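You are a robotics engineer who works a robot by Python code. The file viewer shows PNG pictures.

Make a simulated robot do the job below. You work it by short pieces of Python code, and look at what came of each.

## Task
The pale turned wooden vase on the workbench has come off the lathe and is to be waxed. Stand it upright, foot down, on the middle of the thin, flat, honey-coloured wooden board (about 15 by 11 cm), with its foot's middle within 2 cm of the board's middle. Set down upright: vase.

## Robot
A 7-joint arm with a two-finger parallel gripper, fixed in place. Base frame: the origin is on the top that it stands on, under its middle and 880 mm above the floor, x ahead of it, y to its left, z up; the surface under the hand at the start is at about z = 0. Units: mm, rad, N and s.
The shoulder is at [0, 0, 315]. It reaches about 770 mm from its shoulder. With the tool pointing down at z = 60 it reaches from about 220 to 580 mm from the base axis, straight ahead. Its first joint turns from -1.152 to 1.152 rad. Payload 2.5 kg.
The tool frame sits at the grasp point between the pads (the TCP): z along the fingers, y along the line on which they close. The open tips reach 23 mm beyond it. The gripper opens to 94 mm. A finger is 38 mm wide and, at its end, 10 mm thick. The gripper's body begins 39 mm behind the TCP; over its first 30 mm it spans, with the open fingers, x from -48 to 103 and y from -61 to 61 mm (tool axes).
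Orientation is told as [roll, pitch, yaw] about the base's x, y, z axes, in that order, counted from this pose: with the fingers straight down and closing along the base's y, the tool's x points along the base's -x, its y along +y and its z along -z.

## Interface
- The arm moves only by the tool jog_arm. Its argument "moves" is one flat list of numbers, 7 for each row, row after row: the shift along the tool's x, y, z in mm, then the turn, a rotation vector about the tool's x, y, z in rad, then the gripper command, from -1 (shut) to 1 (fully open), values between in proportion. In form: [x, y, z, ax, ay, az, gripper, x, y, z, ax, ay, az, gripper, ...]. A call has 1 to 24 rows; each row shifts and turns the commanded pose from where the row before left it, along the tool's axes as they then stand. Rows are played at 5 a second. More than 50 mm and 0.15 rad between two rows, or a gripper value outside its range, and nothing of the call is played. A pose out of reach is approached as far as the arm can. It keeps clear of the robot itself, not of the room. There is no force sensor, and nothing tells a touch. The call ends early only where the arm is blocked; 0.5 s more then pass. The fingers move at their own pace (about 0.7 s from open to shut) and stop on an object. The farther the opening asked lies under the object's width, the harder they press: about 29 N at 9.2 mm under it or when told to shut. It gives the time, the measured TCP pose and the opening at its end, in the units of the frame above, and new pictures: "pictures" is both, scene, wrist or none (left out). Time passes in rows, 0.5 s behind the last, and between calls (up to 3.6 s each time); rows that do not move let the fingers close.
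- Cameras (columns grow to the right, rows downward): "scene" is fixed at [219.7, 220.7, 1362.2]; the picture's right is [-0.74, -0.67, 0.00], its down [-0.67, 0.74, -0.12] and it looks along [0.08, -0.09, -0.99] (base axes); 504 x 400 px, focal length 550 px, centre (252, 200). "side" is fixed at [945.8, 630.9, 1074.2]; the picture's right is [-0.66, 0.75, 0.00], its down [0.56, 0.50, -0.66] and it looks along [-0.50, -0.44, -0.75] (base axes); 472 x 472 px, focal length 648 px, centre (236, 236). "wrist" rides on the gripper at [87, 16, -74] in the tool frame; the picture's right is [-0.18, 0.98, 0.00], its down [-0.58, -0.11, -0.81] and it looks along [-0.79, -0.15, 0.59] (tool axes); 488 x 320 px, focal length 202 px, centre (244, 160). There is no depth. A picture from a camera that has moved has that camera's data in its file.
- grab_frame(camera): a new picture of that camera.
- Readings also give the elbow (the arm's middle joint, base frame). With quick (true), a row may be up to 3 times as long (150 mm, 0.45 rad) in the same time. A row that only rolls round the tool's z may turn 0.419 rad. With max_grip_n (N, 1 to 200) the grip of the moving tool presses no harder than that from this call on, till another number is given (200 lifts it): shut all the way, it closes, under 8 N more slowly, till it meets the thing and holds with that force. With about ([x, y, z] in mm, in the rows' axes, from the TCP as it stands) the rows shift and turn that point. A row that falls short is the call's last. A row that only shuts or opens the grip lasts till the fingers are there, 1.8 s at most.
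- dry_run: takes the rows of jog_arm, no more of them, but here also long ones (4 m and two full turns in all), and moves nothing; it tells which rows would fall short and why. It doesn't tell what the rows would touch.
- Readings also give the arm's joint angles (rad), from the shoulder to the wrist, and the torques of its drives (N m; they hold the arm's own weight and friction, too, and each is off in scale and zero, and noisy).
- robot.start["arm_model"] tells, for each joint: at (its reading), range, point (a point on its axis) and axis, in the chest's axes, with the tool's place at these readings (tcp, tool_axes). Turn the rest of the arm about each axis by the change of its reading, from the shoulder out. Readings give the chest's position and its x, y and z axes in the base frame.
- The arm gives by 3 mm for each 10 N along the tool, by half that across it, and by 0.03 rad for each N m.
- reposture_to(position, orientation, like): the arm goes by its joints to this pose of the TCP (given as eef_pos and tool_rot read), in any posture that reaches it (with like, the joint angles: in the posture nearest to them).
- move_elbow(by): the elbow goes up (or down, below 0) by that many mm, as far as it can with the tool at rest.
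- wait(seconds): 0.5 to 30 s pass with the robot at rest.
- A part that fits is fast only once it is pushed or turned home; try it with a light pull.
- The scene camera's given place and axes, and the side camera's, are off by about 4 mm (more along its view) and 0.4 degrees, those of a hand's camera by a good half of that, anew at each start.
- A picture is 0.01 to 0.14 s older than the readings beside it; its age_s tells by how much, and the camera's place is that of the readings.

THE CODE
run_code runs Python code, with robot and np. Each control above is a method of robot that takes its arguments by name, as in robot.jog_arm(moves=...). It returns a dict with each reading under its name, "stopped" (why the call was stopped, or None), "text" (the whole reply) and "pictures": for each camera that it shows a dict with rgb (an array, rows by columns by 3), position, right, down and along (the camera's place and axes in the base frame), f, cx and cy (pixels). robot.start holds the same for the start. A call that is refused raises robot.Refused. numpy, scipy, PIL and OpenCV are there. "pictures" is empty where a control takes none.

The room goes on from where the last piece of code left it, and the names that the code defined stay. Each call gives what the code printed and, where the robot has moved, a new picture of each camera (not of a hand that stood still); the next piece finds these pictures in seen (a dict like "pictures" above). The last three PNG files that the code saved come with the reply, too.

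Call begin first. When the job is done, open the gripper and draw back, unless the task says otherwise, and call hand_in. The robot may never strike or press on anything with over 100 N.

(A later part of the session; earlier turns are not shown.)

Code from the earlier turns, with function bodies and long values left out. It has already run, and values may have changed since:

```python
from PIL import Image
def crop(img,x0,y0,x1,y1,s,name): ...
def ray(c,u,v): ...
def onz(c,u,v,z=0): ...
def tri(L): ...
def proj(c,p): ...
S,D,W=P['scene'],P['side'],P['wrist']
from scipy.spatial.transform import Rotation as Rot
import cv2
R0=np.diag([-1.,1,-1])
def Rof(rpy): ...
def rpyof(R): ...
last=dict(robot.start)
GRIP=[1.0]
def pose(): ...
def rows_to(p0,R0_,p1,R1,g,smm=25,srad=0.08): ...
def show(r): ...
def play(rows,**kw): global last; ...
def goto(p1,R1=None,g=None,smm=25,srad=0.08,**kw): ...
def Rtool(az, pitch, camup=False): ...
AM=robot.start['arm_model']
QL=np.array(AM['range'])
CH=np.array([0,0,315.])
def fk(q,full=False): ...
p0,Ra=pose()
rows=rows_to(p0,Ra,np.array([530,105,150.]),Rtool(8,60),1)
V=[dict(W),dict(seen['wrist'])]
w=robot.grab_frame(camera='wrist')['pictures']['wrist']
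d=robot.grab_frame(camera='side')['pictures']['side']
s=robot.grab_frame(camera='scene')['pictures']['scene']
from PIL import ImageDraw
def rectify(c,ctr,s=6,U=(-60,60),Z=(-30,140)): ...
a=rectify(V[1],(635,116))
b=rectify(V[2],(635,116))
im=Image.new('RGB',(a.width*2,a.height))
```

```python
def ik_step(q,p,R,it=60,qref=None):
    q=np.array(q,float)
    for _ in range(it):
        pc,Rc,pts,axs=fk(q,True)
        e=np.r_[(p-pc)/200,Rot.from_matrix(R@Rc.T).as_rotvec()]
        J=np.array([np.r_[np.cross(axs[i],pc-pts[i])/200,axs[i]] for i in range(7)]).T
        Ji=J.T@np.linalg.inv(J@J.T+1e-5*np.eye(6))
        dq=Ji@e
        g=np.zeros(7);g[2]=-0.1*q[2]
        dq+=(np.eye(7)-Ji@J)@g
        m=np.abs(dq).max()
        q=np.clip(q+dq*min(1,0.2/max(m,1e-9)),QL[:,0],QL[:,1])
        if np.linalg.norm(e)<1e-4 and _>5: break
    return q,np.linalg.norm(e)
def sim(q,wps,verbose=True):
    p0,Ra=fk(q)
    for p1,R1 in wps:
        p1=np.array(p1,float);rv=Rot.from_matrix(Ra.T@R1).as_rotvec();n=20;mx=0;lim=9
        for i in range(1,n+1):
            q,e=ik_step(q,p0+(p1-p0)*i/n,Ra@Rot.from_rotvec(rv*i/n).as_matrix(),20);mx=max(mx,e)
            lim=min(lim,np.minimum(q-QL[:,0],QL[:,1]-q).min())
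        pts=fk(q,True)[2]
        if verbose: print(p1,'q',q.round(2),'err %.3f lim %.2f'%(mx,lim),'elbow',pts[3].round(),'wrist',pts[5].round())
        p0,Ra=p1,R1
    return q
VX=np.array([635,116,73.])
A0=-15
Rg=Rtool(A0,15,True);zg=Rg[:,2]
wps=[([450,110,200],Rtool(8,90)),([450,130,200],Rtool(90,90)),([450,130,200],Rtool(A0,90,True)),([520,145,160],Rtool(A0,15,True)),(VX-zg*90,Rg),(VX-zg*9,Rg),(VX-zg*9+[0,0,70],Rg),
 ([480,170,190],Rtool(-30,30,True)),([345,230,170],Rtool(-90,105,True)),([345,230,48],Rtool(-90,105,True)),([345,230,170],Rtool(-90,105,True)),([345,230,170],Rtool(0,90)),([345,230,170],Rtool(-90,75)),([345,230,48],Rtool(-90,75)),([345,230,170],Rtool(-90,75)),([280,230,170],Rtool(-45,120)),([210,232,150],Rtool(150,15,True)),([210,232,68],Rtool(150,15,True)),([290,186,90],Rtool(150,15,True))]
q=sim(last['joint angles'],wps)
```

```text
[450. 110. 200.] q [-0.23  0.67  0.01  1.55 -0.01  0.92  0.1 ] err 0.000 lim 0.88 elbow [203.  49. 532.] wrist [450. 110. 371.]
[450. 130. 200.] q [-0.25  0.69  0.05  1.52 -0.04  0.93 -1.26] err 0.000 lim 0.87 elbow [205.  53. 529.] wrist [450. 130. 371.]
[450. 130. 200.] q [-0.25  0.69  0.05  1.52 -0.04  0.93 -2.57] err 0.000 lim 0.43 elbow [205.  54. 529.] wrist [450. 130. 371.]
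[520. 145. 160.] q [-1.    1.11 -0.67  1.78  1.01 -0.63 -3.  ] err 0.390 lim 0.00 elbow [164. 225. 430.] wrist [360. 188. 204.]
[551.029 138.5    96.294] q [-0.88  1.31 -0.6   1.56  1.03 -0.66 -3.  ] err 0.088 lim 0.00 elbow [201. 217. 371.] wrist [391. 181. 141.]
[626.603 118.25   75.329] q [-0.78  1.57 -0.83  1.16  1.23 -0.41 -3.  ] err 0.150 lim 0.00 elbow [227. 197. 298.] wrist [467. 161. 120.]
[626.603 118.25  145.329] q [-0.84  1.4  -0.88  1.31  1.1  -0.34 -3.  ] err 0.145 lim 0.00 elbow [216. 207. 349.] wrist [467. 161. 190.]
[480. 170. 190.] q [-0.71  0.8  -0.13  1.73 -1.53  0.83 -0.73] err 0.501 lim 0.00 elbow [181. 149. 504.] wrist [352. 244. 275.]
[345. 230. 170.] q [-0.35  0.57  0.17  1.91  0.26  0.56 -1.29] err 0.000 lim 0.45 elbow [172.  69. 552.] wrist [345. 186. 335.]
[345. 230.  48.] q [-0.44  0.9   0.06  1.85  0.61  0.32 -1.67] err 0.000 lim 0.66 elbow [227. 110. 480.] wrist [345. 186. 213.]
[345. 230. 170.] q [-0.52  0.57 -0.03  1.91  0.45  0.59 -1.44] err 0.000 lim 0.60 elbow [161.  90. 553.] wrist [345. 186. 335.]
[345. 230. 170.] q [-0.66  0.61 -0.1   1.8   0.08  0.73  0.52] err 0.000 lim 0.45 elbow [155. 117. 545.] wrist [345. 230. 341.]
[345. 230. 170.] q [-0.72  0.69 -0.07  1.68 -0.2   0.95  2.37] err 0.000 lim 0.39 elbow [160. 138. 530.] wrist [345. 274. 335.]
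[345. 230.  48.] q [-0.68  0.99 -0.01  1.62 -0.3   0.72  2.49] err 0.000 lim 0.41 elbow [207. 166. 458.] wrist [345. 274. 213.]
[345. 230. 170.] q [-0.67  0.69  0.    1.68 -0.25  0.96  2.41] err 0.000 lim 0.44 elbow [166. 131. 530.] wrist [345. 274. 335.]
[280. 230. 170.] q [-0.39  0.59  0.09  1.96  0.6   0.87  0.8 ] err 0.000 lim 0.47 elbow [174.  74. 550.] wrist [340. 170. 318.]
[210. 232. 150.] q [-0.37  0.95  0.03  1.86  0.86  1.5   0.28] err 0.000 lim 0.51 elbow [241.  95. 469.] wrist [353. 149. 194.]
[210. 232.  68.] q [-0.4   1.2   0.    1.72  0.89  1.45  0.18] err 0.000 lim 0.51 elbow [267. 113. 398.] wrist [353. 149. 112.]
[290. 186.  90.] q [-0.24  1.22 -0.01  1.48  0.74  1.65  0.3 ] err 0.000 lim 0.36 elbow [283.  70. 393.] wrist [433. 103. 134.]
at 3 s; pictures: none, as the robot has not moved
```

```python
q=sim(last['joint angles'],wps[:3],False)
for pt in range(85,10,-10):
    q=sim(q,[([450+(90-pt),130,200-(90-pt)*.5],Rtool(A0,pt,True))])
rng=np.random.default_rng(0)
for A in (-35,-25,-15,0,30,40):
    Rg=Rtool(A,15,True);sols=[]
    for k in range(12):
        q0=np.array([-.3,1.1,0,1.4,rng.uniform(-2.8,2.8),rng.uniform(-1,1),rng.uniform(-3,3)])
        q,e=ik_step(q0,VX-Rg[:,2]*9,Rg,150)
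        if e<1e-3 and not any(np.abs(q-s).max()<.2 for s in sols): sols.append(q)
    print(A,[s.round(2) for s in sols])
```

```text
[455.  130.  197.5] q [-0.3   0.67 -0.    1.57 -0.06  0.83 -2.55] err 0.000 lim 0.42 elbow [199.  61. 533.] wrist [441. 134. 368.]
[465.  130.  192.5] q [-0.34  0.65 -0.02  1.65 -0.22  0.63 -2.39] err 0.000 lim 0.46 elbow [192.  67. 537.] wrist [422. 141. 358.]
[475.  130.  187.5] q [-0.39  0.65 -0.04  1.72 -0.51  0.46 -2.1 ] err 0.000 lim 0.62 elbow [188.  75. 538.] wrist [405. 149. 342.]
[485.  130.  182.5] q [-0.44  0.66 -0.08  1.78 -1.03  0.36 -1.57] err 0.000 lim 0.68 elbow [188.  86. 534.] wrist [390. 155. 323.]
[495.  130.  177.5] q [-0.42  0.7  -0.02  1.82 -1.66  0.45 -0.96] err 0.000 lim 0.68 elbow [197.  86. 527.] wrist [378. 161. 298.]
[505.  130.  172.5] q [-0.42  0.76  0.    1.84 -2.02  0.61 -0.61] err 0.000 lim 0.69 elbow [207.  93. 513.] wrist [370. 166. 271.]
[515.  130.  167.5] q [-0.44  0.84 -0.    1.83 -2.2   0.8  -0.42] err 0.000 lim 0.66 elbow [219. 103. 494.] wrist [365. 170. 240.]
[525.  130.  162.5] q [-0.45  0.94 -0.    1.79 -2.31  1.01 -0.31] err 0.000 lim 0.55 elbow [233. 111. 470.] wrist [365. 173. 207.]
-35 [array([-0.33,  1.52,  0.2 ,  0.82,  1.2 , -1.08,  2.28]), array([-0.51,  1.52, -0.22,  0.82,  1.59, -0.9 ,  2.32]), array([-0.44,  1.51, -0.07,  0.82, -1.7 ,  0.97, -0.83])]
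-25 [array([-0.48,  1.43, -0.19,  1.03,  1.26, -0.81,  2.55]), array([-0.48,  1.43, -0.19,  1.03, -1.89,  0.81, -0.59]), array([-0.28,  1.43,  0.19,  1.03,  0.98, -0.98,  2.44])]
-15 [array([-0.44,  1.37, -0.18,  1.16, -2.23,  0.76, -0.35]), array([-0.44,  1.37, -0.18,  1.16,  0.91, -0.76,  2.79]), array([-0.23,  1.37,  0.17,  1.16,  0.73, -0.9 ,  2.6 ]), array([-0.96,  1.95, -1.45,  1.16,  2.3 ,  0.01,  2.72])]
0 [array([-0.37,  1.33, -0.19,  1.28, -2.76,  0.75, -0.02]), array([-0.13,  1.33,  0.18,  1.28, -2.85,  0.82, -0.32]), array([-0.13,  1.33,  0.18,  1.28,  0.29, -0.82,  2.82]), array([-0.27,  1.32, -0.04,  1.28,  0.35, -0.78,  3.  ])]
30 [array([-0.13,  1.35, -0.12,  1.22, -0.59, -0.85, -2.72]), array([-0.17,  1.35, -0.17,  1.22,  2.57,  0.87,  0.46]), array([ 0.61,  2.05,  1.58,  1.22, -2.83,  0.16, -2.31]), array([ 0.6 ,  2.  ,  1.51,  1.22,  0.05, -0.15,  1.17]), array([0.05, 1.35, 0.18, 1.22, 2.43, 0.74, 0.22]), array([ 0.6 ,  1.93,  1.41,  1.22,  2.84,  0.16, -1.52])]
40 [array([-0.11,  1.4 , -0.18,  1.11, -0.84, -0.94, -2.53]), array([ 0.09,  1.4 ,  0.18,  1.11, -1.06, -0.77, -2.69]), array([0.09, 1.4 , 0.18, 1.11, 2.08, 0.77, 0.46]), array([0.58, 1.89, 1.38, 1.11, 0.18, 0.11, 1.15]), array([ 0.59,  1.99,  1.53,  1.11,  2.41, -0.14, -1.23]), array([ 0.58,  1.88,  1.36,  1.11, -2.85, -0.11, -2.09]), array([ 0.59,  1.99,  1.53,  1.11, -0.74,  0.14,  1.92])]
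at 3 s; pictures: none, as the robot has not moved
```

```python
A0=-18
goto([450,110,200],Rtool(8,90))
goto([450,130,200],Rtool(90,90),srad=0.12)
goto([450,130,200],Rtool(A0,90,True),srad=0.12)
goto([475,135,195],Rtool(A0,65,True),srad=0.05)
goto([495,140,185],Rtool(A0,45,True),srad=0.03)
print(last['elbow'])
```

```text
t 4.9 pos [451.8, 111.0, 201.9] rot [-0.004, -0.004, 0.14] w 93.8 q [-0.208, 0.679, 0.051, 1.539, -0.045, 0.922, 0.134] stopped None
t 7.7 pos [448.3, 129.4, 198.6] rot [0.004, -0.001, 1.572] w 93.8 q [-0.021, 0.721, 0.379, 1.531, -0.304, 0.953, -1.08] stopped None
t 10.3 pos [450.7, 130.6, 201.5] rot [0.001, -0.001, 2.829] w 93.8 q [0.15, 0.794, 0.651, 1.517, -0.534, 1.014, -2.185] stopped None
t 12.6 pos [475.3, 135.3, 194.0] rot [-0.006, 0.437, 2.823] w 93.8 q [-0.079, 0.677, 0.387, 1.702, -0.925, 0.641, -1.758] stopped None
t 15.4 pos [495.8, 140.7, 183.7] rot [0.001, 0.784, 2.823] w 93.8 q [-0.405, 0.705, 0.042, 1.784, -1.543, 0.527, -1.033] stopped None
[198.8, 87.3, 529.2]
at 15 s; pictures: scene, wrist, side
```

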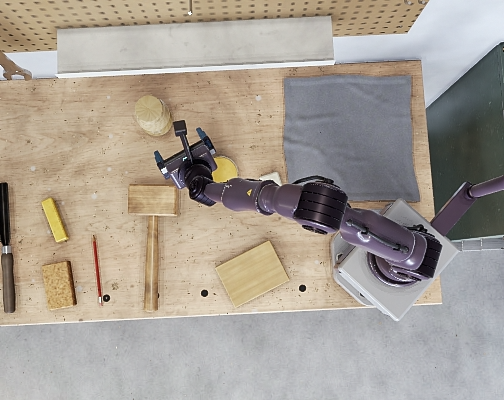

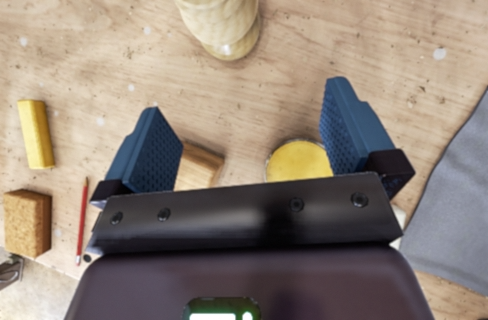

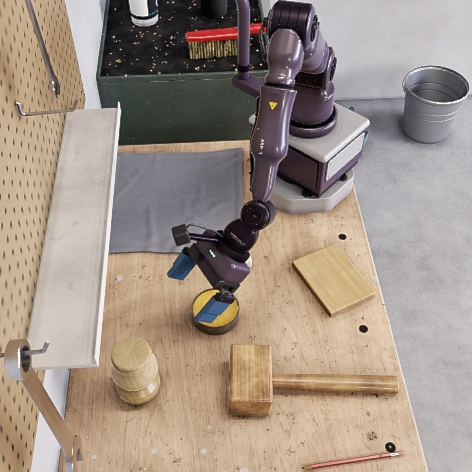

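```python
Rg=Rtool(A0,15,True);zg=Rg[:,2]
goto([530,150,170],Rg,srad=0.05)
V.append(robot.grab_frame(camera='wrist')['pictures']['wrist'])
goto(VX-zg*90+[0,0,10],Rg,smm=12)
V.append(robot.grab_frame(camera='wrist')['pictures']['wrist'])
print(last['elbow'])
PROF=np.array([(0,28),(11,38),(20,40),(30,35),(42,26),(55,34),(68,40),(77,39.5),(100,32.5),(101,35),(111,35),(115,31),(120,32),(124,31.5)],float)
def overlay(c,base,axis=(0,0,1),s=4,box=None,prof=None,rings=None):
    prof=PROF if prof is None else prof
    im=Image.fromarray(c['rgb']).resize((c['rgb'].shape[1]*s,c['rgb'].shape[0]*s),Image.BICUBIC);dr=ImageDraw.Draw(im)
    a=np.array(axis,float);a/=np.linalg.norm(a);e1=np.cross(a,[0.3,0.5,0.1]);e1/=np.linalg.norm(e1);e2=np.cross(a,e1)
    th=np.linspace(0,2*np.pi,72)
    for h,r in (prof if rings is None else prof[rings]):
        uv=proj(c,np.array(base)+a*h+r*(np.cos(th)[:,None]*e1+np.sin(th)[:,None]*e2))*s
        for u,v in uv: dr.ellipse([u-1,v-1,u+1,v+1],fill='red')
    return im if box is None else im.crop([b*s for b in box])
overlay(V[-2],(635,116,0),rings=[2,6,10,13],box=(130,0,360,200),s=5).save('a.png')
overlay(V[-1],(635,116,0),rings=[2,6,10,13],box=(130,0,360,200),s=5).save('b.png')
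```

```text
t 18.0 pos [529.4, 148.6, 170.2] rot [0.003, 1.307, 2.832] w 93.8 q [-0.562, 0.949, -0.089, 1.714, -2.138, 0.953, -0.372] stopped None
t 19.6 pos [552.2, 142.2, 106.2] rot [0.005, 1.307, 2.832] w 93.8 q [-0.531, 1.162, -0.099, 1.534, -2.178, 0.951, -0.318] stopped None
[248.8, 143.9, 409.7]
at 20 s; pictures: scene, wrist, side, a.png, b.png
```

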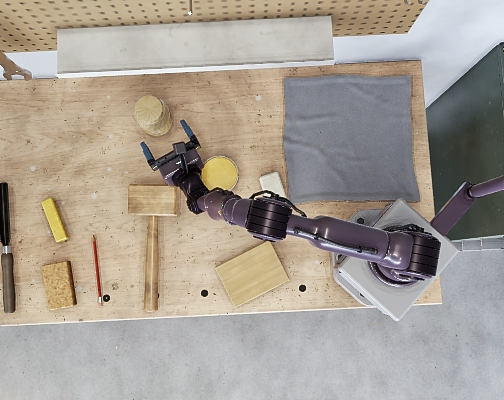

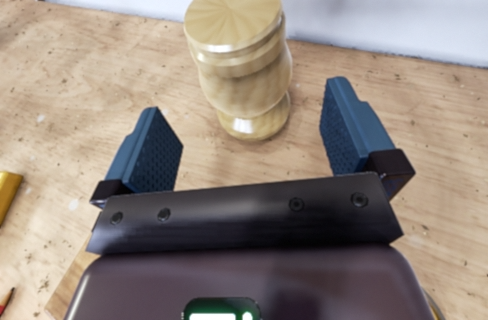

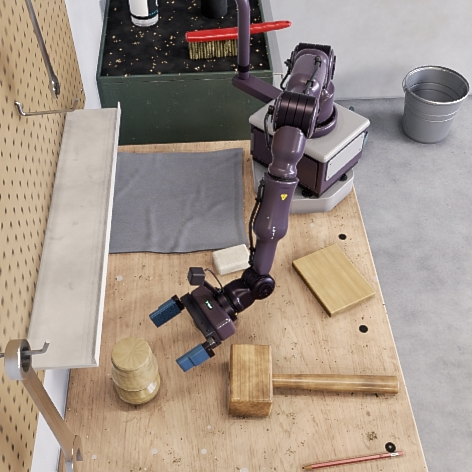

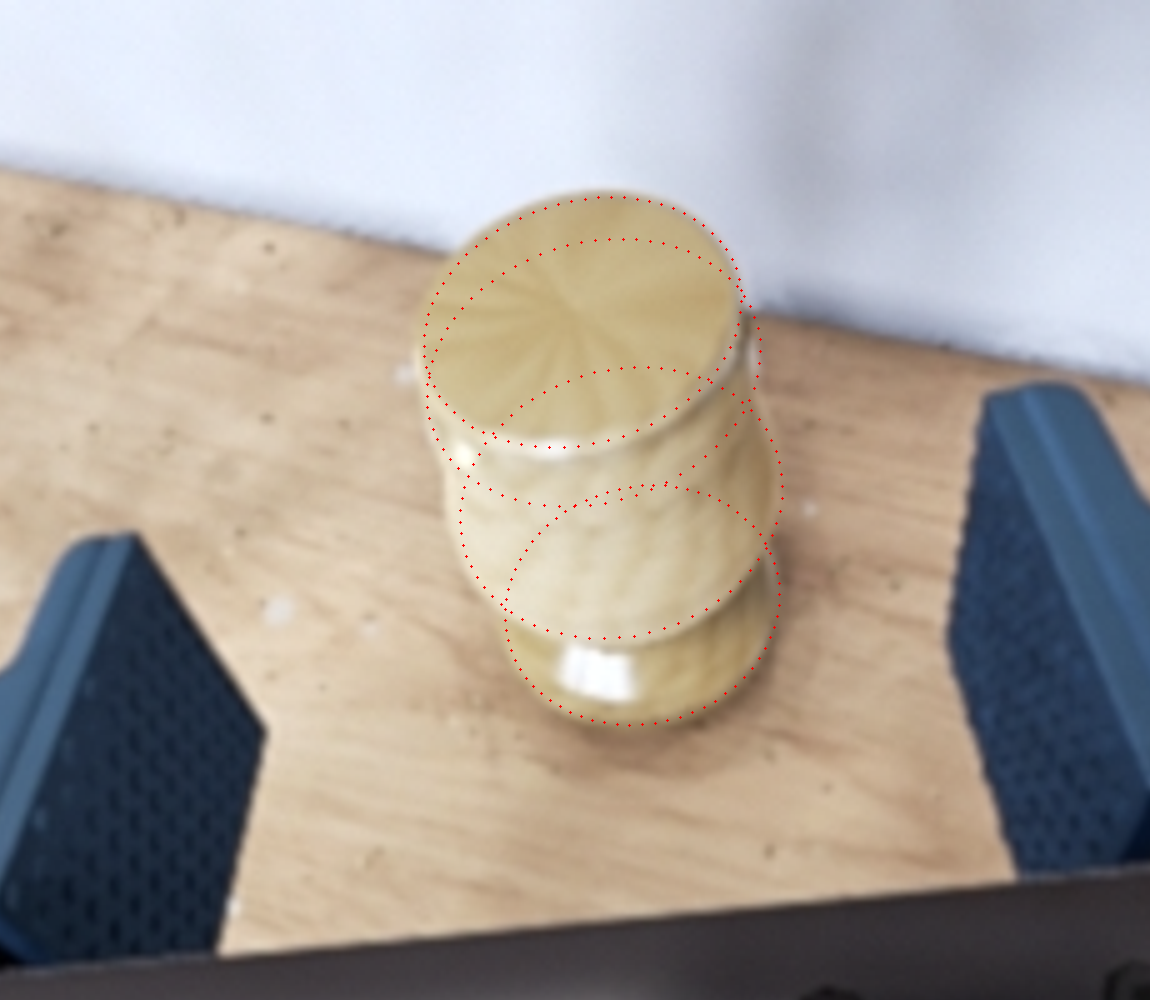

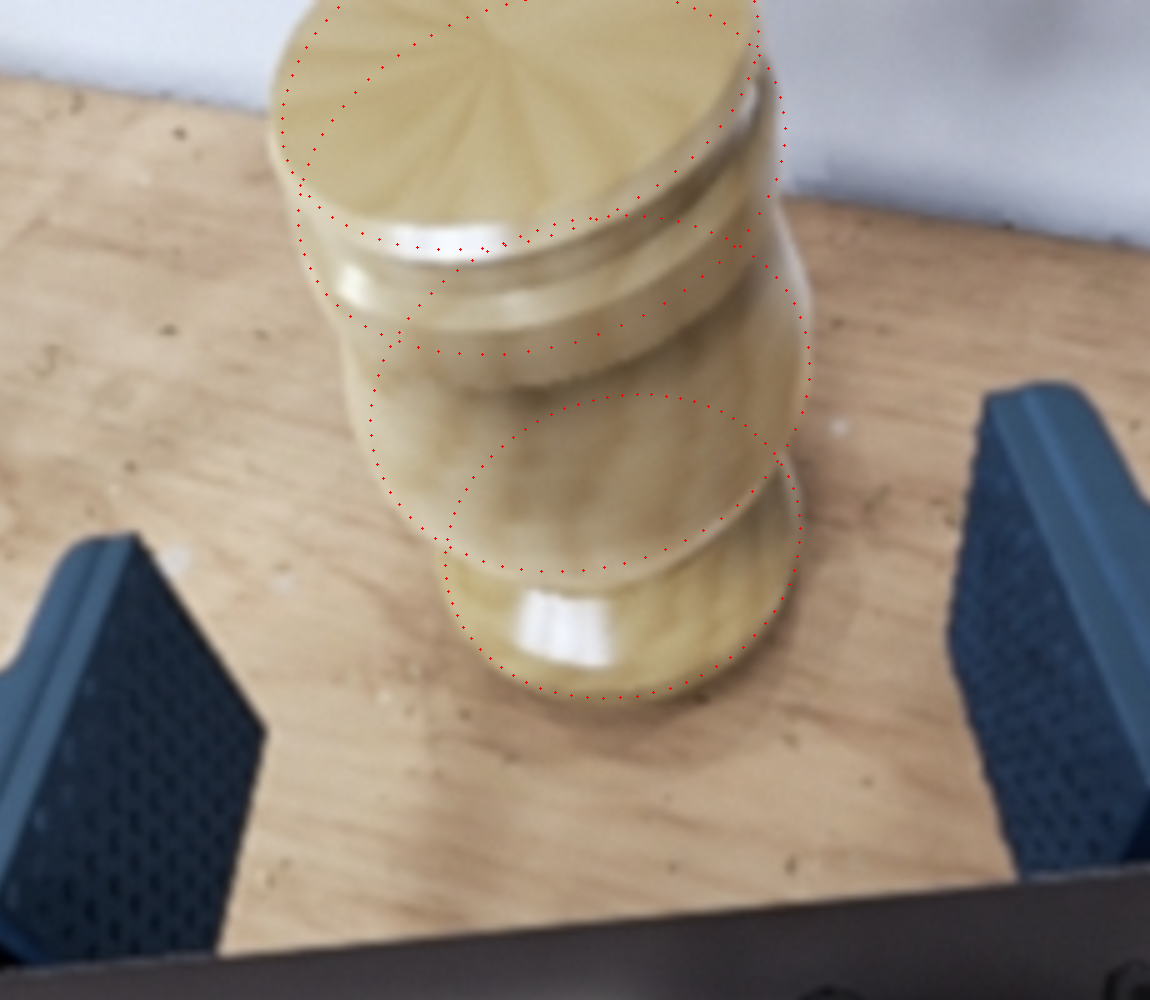

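```python
def toolcam(c,p,R):
    d=dict(c);d['position']=R.T@(np.array(c['position'])-p)
    for k in('right','down','along'):d[k]=R.T@np.array(c[k])
    return d
TC=toolcam(V[-1],*pose());print({k:v for k,v in TC.items() if k!='rgb'})
for uv,y in [((156.8,106.6),-46.9),((183.4,146.6),-46.9),((327.4,79.4),46.9),((319.6,128),46.9)]:
    o,d=ray(TC,*uv);print(o+d*(23-o[2])/d[2], o+d*(y-o[1])/d[1])
VX=np.array([635,116.5,72.])
goto(VX-zg*50+[0,0,2],Rg,smm=8)
V.append(robot.grab_frame(camera='wrist')['pictures']['wrist'])
overlay(V[-1],(635,116.5,0),rings=[2,6,7,10,13],box=(110,0,380,220),s=4).save('a.png')
d=robot.grab_frame(camera='side')['pictures']['side']
overlay(d,(635,116.5,0),rings=[2,6,13],box=(90,250,290,420),s=5).save('b.png')
```

```text
{'position': array([ 87.191,  16.122, -74.804]), 'right': array([-0.184,  0.983,  0.001]), 'down': array([-0.58 , -0.107, -0.808]), 'along': array([-0.794, -0.149,  0.59 ]), 'f': 202.0, 'cx': 244.0, 'cy': 160.0, 'age_s': 0.032}
[ 18.764 -50.267  23.   ] [ 22.235 -46.9    18.039]
[-19.39  -50.313  23.   ] [-13.915 -46.9    17.976]
[18.74  48.272 23.   ] [21.661 46.9   18.826]
[-17.827  48.288  23.   ] [-13.297  46.9    18.781]
t 21.3 pos [589.3, 132.3, 86.5] rot [0.022, 1.312, 2.85] w 93.8 q [-0.482, 1.285, -0.12, 1.335, -2.176, 0.88, -0.368] stopped None
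at 21 s; pictures: scene, wrist, side, a.png, b.png
```

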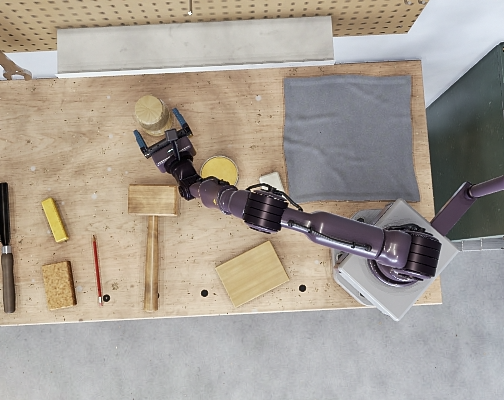

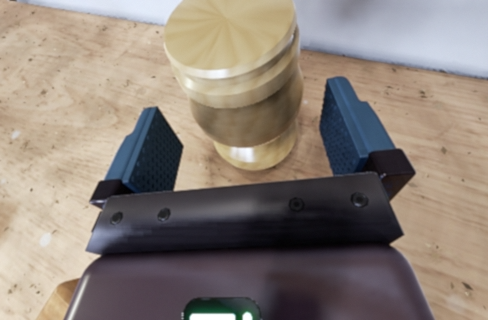

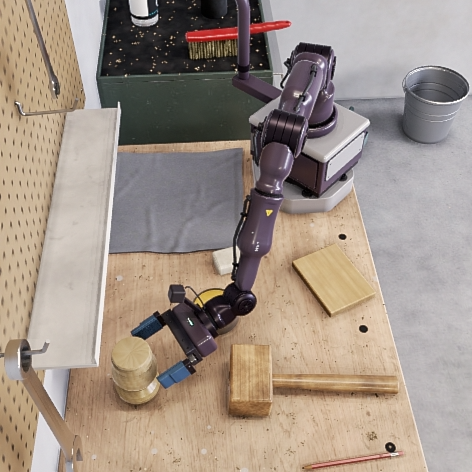

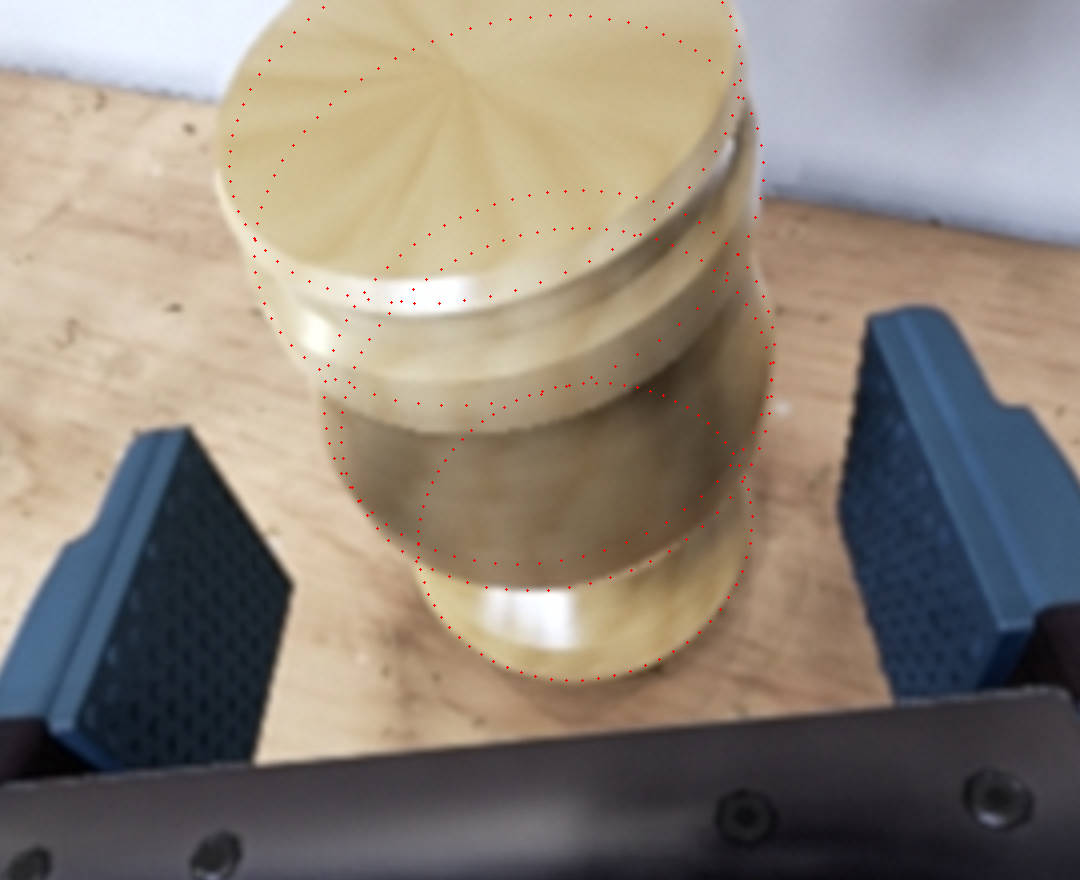

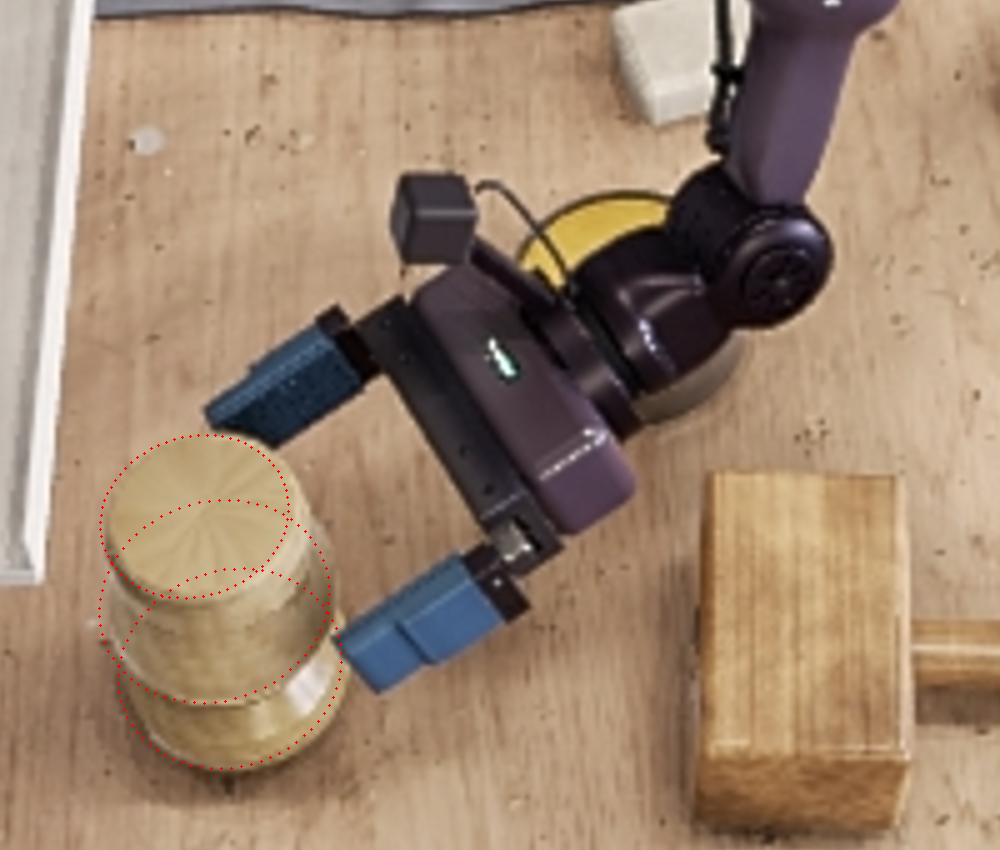

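```python
VX=np.array([634.8,115.8,72.5])
goto(VX-zg*28,Rg,smm=6,srad=0.01)
p,R=pose();print('vase in tool',R.T@(VX-p))
goto(VX-zg*9,Rg,smm=5,srad=0.01)
p,R=pose();print('vase in tool',R.T@(VX-p), last['joint torques'])
V.append(robot.grab_frame(camera='wrist')['pictures']['wrist'])
overlay(V[-1],(635,116.5,0),rings=[2,6,7,10,13],box=(90,0,400,240),s=4).save('a.png')
d=robot.grab_frame(camera='side')['pictures']['side']
crop(d['rgb'],90,270,260,420,6,'b.png')
```

```text
t 22.4 pos [609.9, 124.7, 80.1] rot [-0.027, 1.31, 2.803] w 93.8 q [-0.449, 1.335, -0.127, 1.23, -2.175, 0.831, -0.393] stopped None
vase in tool [-0.525  0.866 27.495]
t 23.5 pos [625.1, 118.7, 75.3] rot [0.003, 1.306, 2.83] w 93.8 q [-0.426, 1.377, -0.134, 1.141, -2.154, 0.789, -0.442] stopped None
vase in tool [-0.053 -0.245 10.501] [-0.81, -18.05, -1.6, -4.66, -0.48, 1.12, -0.01]
at 24 s; pictures: scene, wrist, side, a.png, b.png
```

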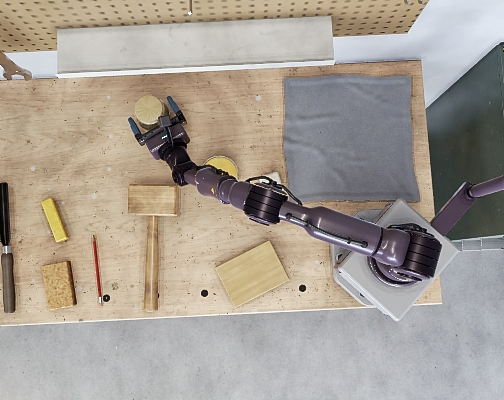

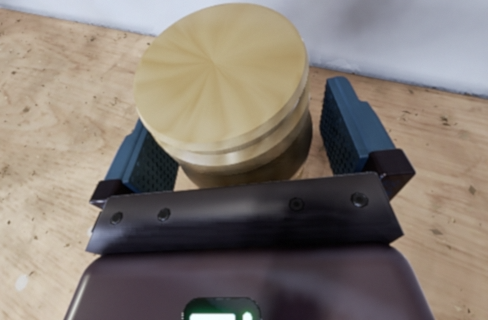

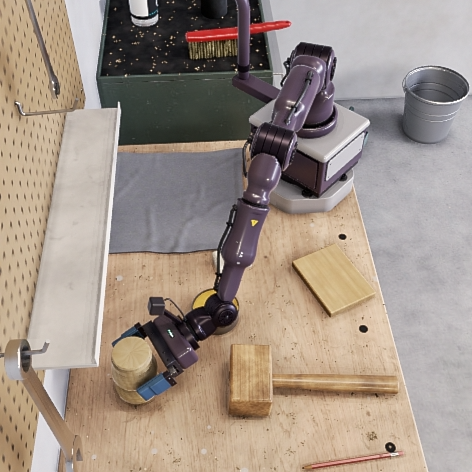

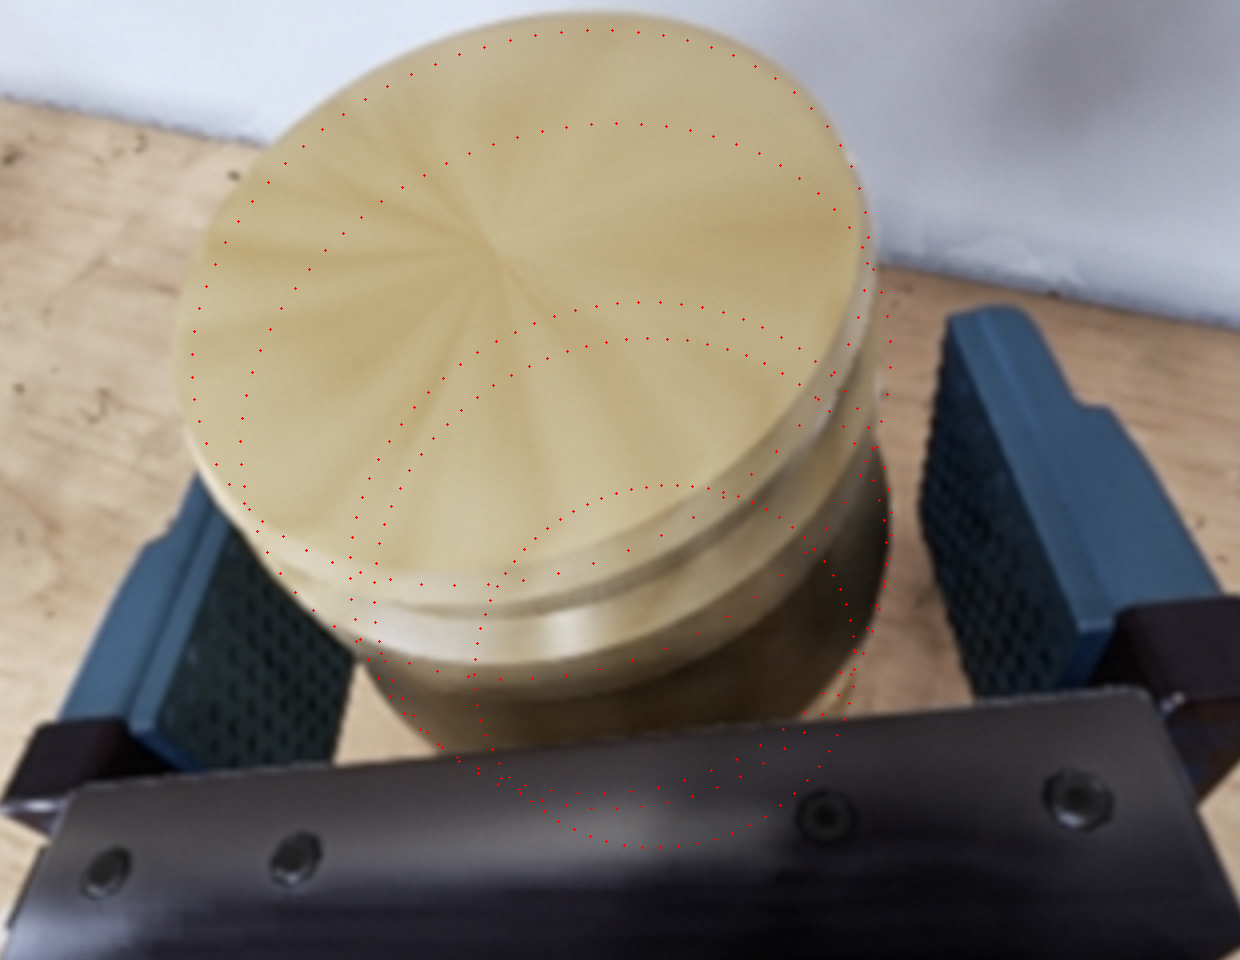

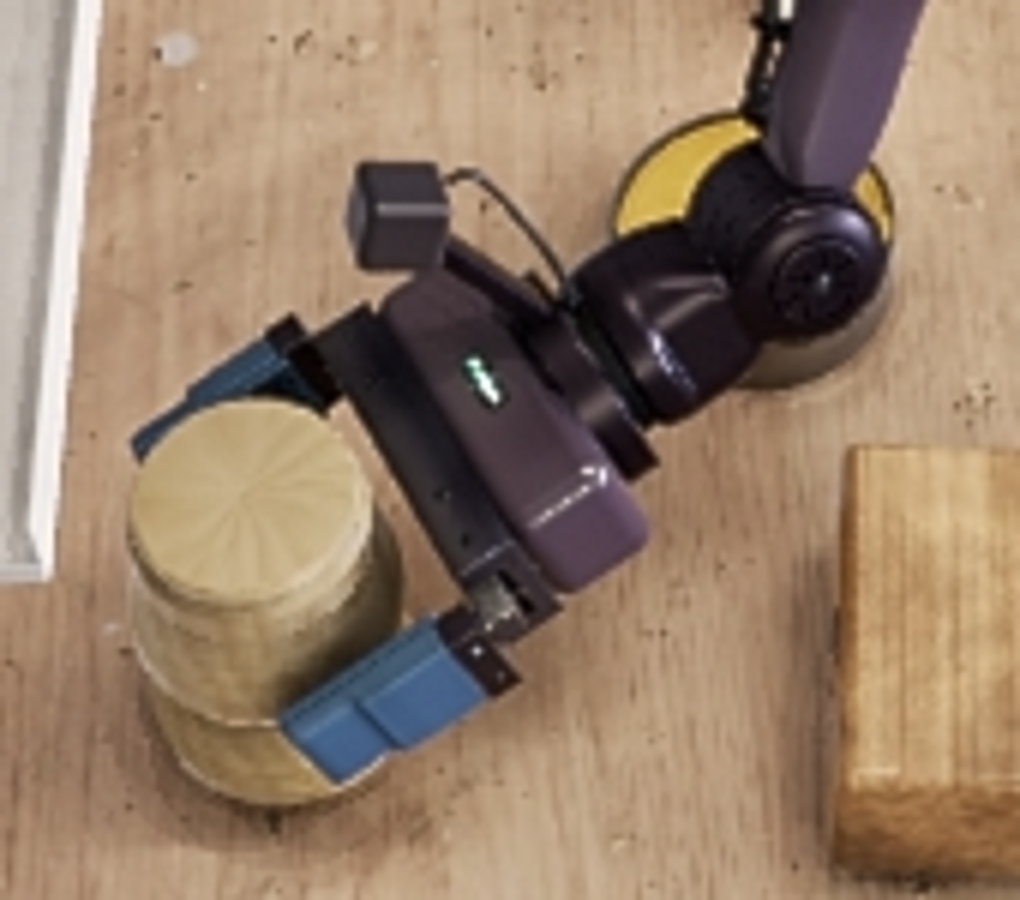

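```python
def gof(w): return w/94*2-1
play([[0,0,1.25,0,0,0,1]]*2)
play([[0,0,0,0,0,0,gof(86)]]*2)
play([[0,0,0,0,0,0,gof(80)]]*3)
play([[0,0,0,0,0,0,gof(74)]]*3)
GRIP[0]=-1
play([[0,0,0,0,0,0,-1]]*3)
p,R=pose();print('vase in tool',R.T@(VX-p), last['joint torques'])
G1=(R.T@(np.array([635,116.5,0])-p),R.T@np.array([0,0,1.]))
W0=robot.grab_frame(camera='wrist')['pictures']['wrist']
```

```text
t 24.4 pos [626.9, 116.4, 74.6] rot [0.003, 1.306, 2.83] w 93.8 q [-0.421, 1.386, -0.136, 1.126, -2.154, 0.782, -0.445] stopped None
t 25.1 pos [627.0, 116.4, 74.5] rot [0.003, 1.306, 2.831] w 85.7 q [-0.421, 1.386, -0.136, 1.126, -2.154, 0.782, -0.445] stopped None
t 26.1 pos [627.0, 116.9, 74.6] rot [0.004, 1.306, 2.831] w 80.1 q [-0.422, 1.388, -0.134, 1.124, -2.152, 0.782, -0.449] stopped None
t 27.3 pos [628.6, 118.1, 75.0] rot [0.006, 1.305, 2.835] w 79.6 q [-0.422, 1.388, -0.134, 1.122, -2.152, 0.782, -0.45] stopped None
t 28.1 pos [628.6, 118.2, 75.0] rot [0.011, 1.305, 2.838] w 80.0 q [-0.422, 1.388, -0.136, 1.122, -2.15, 0.782, -0.45] stopped None
vase in tool [-0.67   0.359  7.062] [-0.85, -18.54, -1.48, -4.49, -0.31, 1.2, -0.04]
at 28 s; pictures: scene, wrist, side
```

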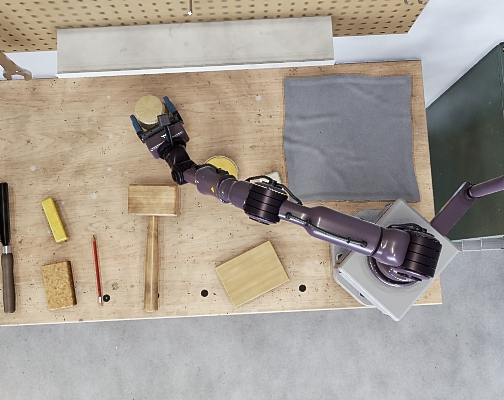

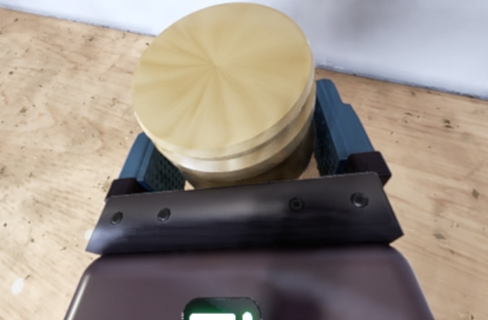

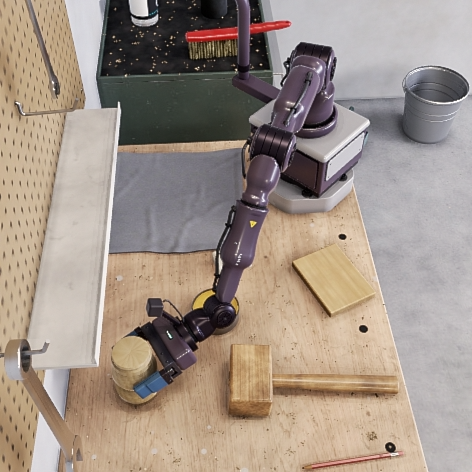

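```python
def rel(dw,n=None,smm=10):
    p,R=pose();dw=np.array(dw,float)
    n=n or int(max(1,np.ceil(np.linalg.norm(dw)/smm)))
    return play([list(R.T@dw/n)+[0,0,0,GRIP[0]]]*n)
rel([0,0,35],smm=6);print(last['joint torques'])
W1=robot.grab_frame(camera='wrist')['pictures']['wrist']
def pair(a,b,box=(90,0,400,220),s=2):
    x0,y0,x1,y1=box
    im=np.concatenate([a['rgb'][y0:y1,x0:x1],b['rgb'][y0:y1,x0:x1]],1)
    return Image.fromarray(im).resize((im.shape[1]*s,im.shape[0]*s),Image.BICUBIC)
pair(W0,W1).save('a.png')
```

```text
t 29.7 pos [629.1, 118.9, 109.4] rot [0.009, 1.304, 2.836] w 80.0 q [-0.429, 1.286, -0.143, 1.199, -2.138, 0.761, -0.473] stopped None
[-0.63, -21.44, -2.24, -5.87, -0.6, 1.73, -0.03]
at 30 s; pictures: scene, wrist, side, a.png
```

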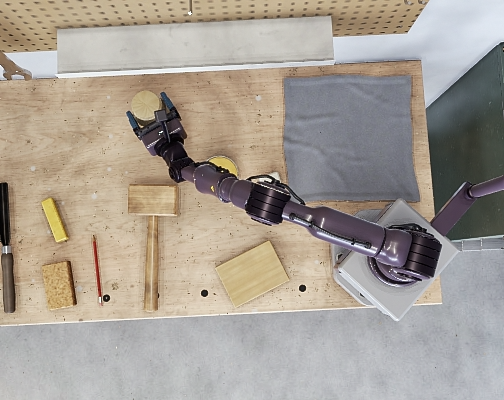

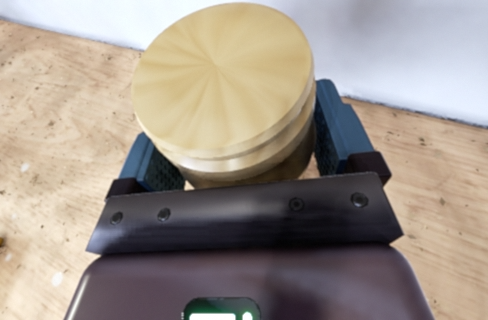

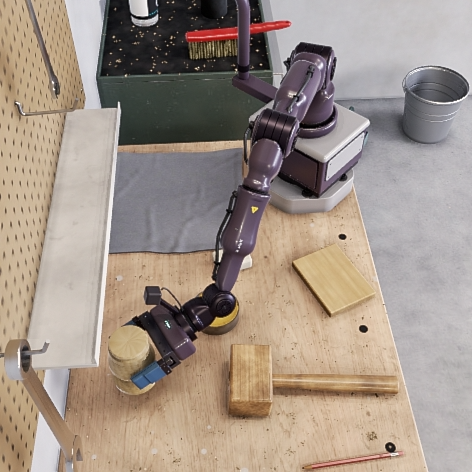

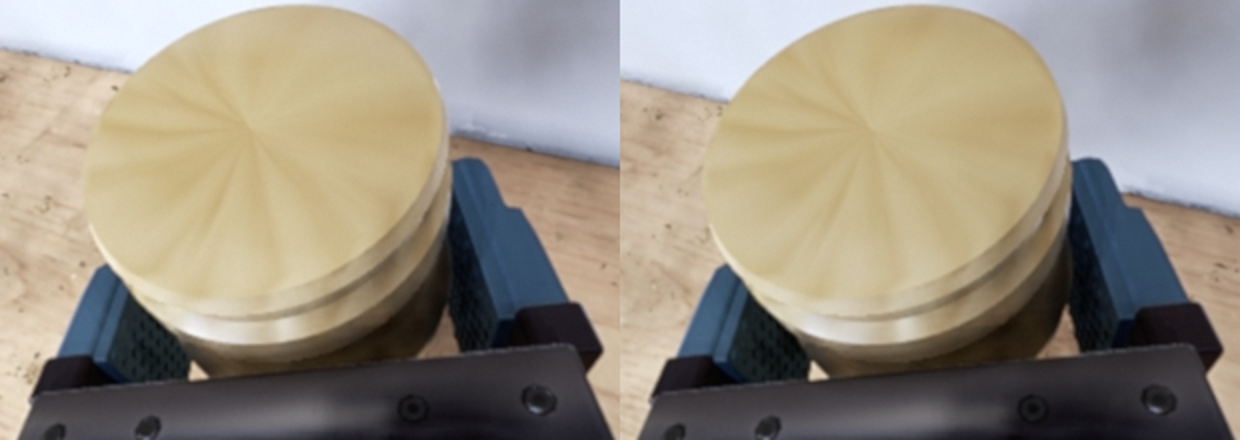

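```python
wps=[([580,130,160],Rg),([520,150,170],Rtool(-30,25,True)),([440,190,165],Rtool(-55,55,True)),([380,215,150],Rtool(-80,85,True)),([345,230,130],Rtool(-90,105,True))]
q=sim(last['joint angles'],wps)
for p1,R1 in wps[:3]:
    goto(p1,R1,smm=12,srad=0.05)
    assert not last['stopped']
W2=robot.grab_frame(camera='wrist')['pictures']['wrist'];pair(W0,W2).save('a.png')
```

```text
[580. 130. 160.] q [-0.4   1.05  0.    1.52 -2.21  0.91 -0.47] err 0.000 lim 0.65 elbow [252. 107. 441.] wrist [423. 181. 204.]
[520. 150. 170.] q [-0.52  0.92  0.02  1.62 -1.74  0.94 -0.67] err 0.000 lim 0.60 elbow [222. 128. 474.] wrist [386. 227. 242.]
[440. 190. 165.] q [-0.58  0.82  0.05  1.54 -0.82  0.97 -1.03] err 0.000 lim 0.53 elbow [199. 132. 499.] wrist [384. 270. 305.]
[380. 215. 150.] q [-0.52  0.72  0.04  1.68 -0.16  0.78 -1.09] err 0.000 lim 0.53 elbow [190. 109. 522.] wrist [377. 230. 320.]
[345. 230. 130.] q [-0.42  0.67  0.09  1.91  0.4   0.48 -1.43] err 0.000 lim 0.60 elbow [189.  88. 533.] wrist [345. 186. 295.]
t 31.4 pos [576.9, 129.1, 160.2] rot [-0.006, 1.313, 2.821] w 80.0 q [-0.49, 1.049, -0.12, 1.527, -2.164, 0.857, -0.408] stopped None
t 33.1 pos [520.6, 151.6, 170.1] rot [-0.006, 1.132, 2.61] w 80.0 q [-0.55, 0.925, -0.021, 1.613, -1.717, 0.915, -0.663] stopped None
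t 36.4 pos [440.7, 188.5, 165.0] rot [-0.001, 0.61, 2.184] w 80.0 q [-0.422, 0.841, 0.272, 1.539, -0.986, 1.056, -0.939] stopped None
at 36 s; pictures: scene, wrist, side, a.png
```

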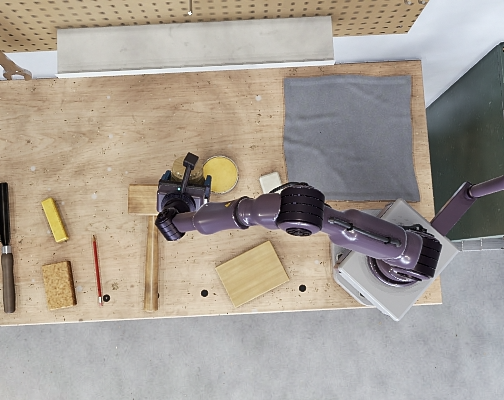

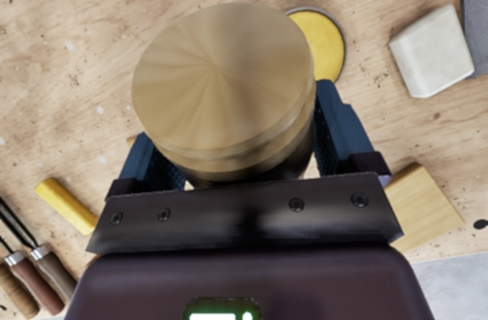

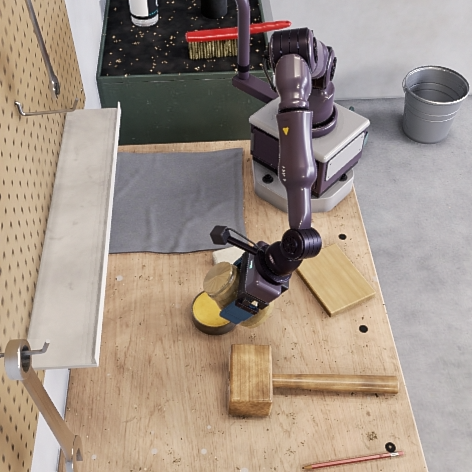

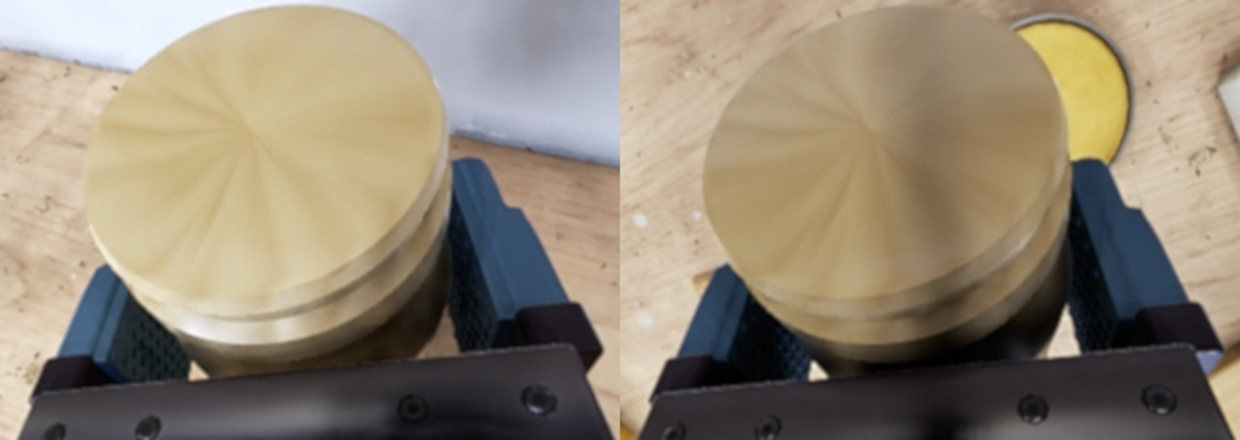

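```python
for p1,R1 in wps[3:]:
    goto(p1,R1,smm=12,srad=0.05)
    assert not last['stopped']
W2=robot.grab_frame(camera='wrist')['pictures']['wrist'];pair(W0,W2).save('a.png')
def held(G):
    p,R=pose();return p+R@G[0],R@G[1]
b,a=held(G1);print(b,a)
d=robot.grab_frame(camera='side')['pictures']['side']
crop(d['rgb'],190,230,350,380,6,'b.png')
s=robot.grab_frame(camera='scene')['pictures']['scene']
im=overlay(s,[b[0],b[1],40],a,rings=[0,2,4,6,10,13],box=(120,140,300,320),s=6);im.save('c.png')
```

```text
t 39.6 pos [380.9, 215.6, 149.7] rot [-0.005, 0.096, 1.741] w 80.0 q [-0.209, 0.78, 0.464, 1.674, -0.555, 0.86, -0.794] stopped None
t 41.5 pos [343.5, 228.9, 129.3] rot [0.003, -0.263, 1.574] w 80.0 q [-0.007, 0.771, 0.609, 1.908, -0.384, 0.473, -0.792] stopped None
[343.759 303.882 122.478] [ 0.001 -1.     0.003]
at 41 s; pictures: scene, wrist, side, a.png, b.png, c.png
```

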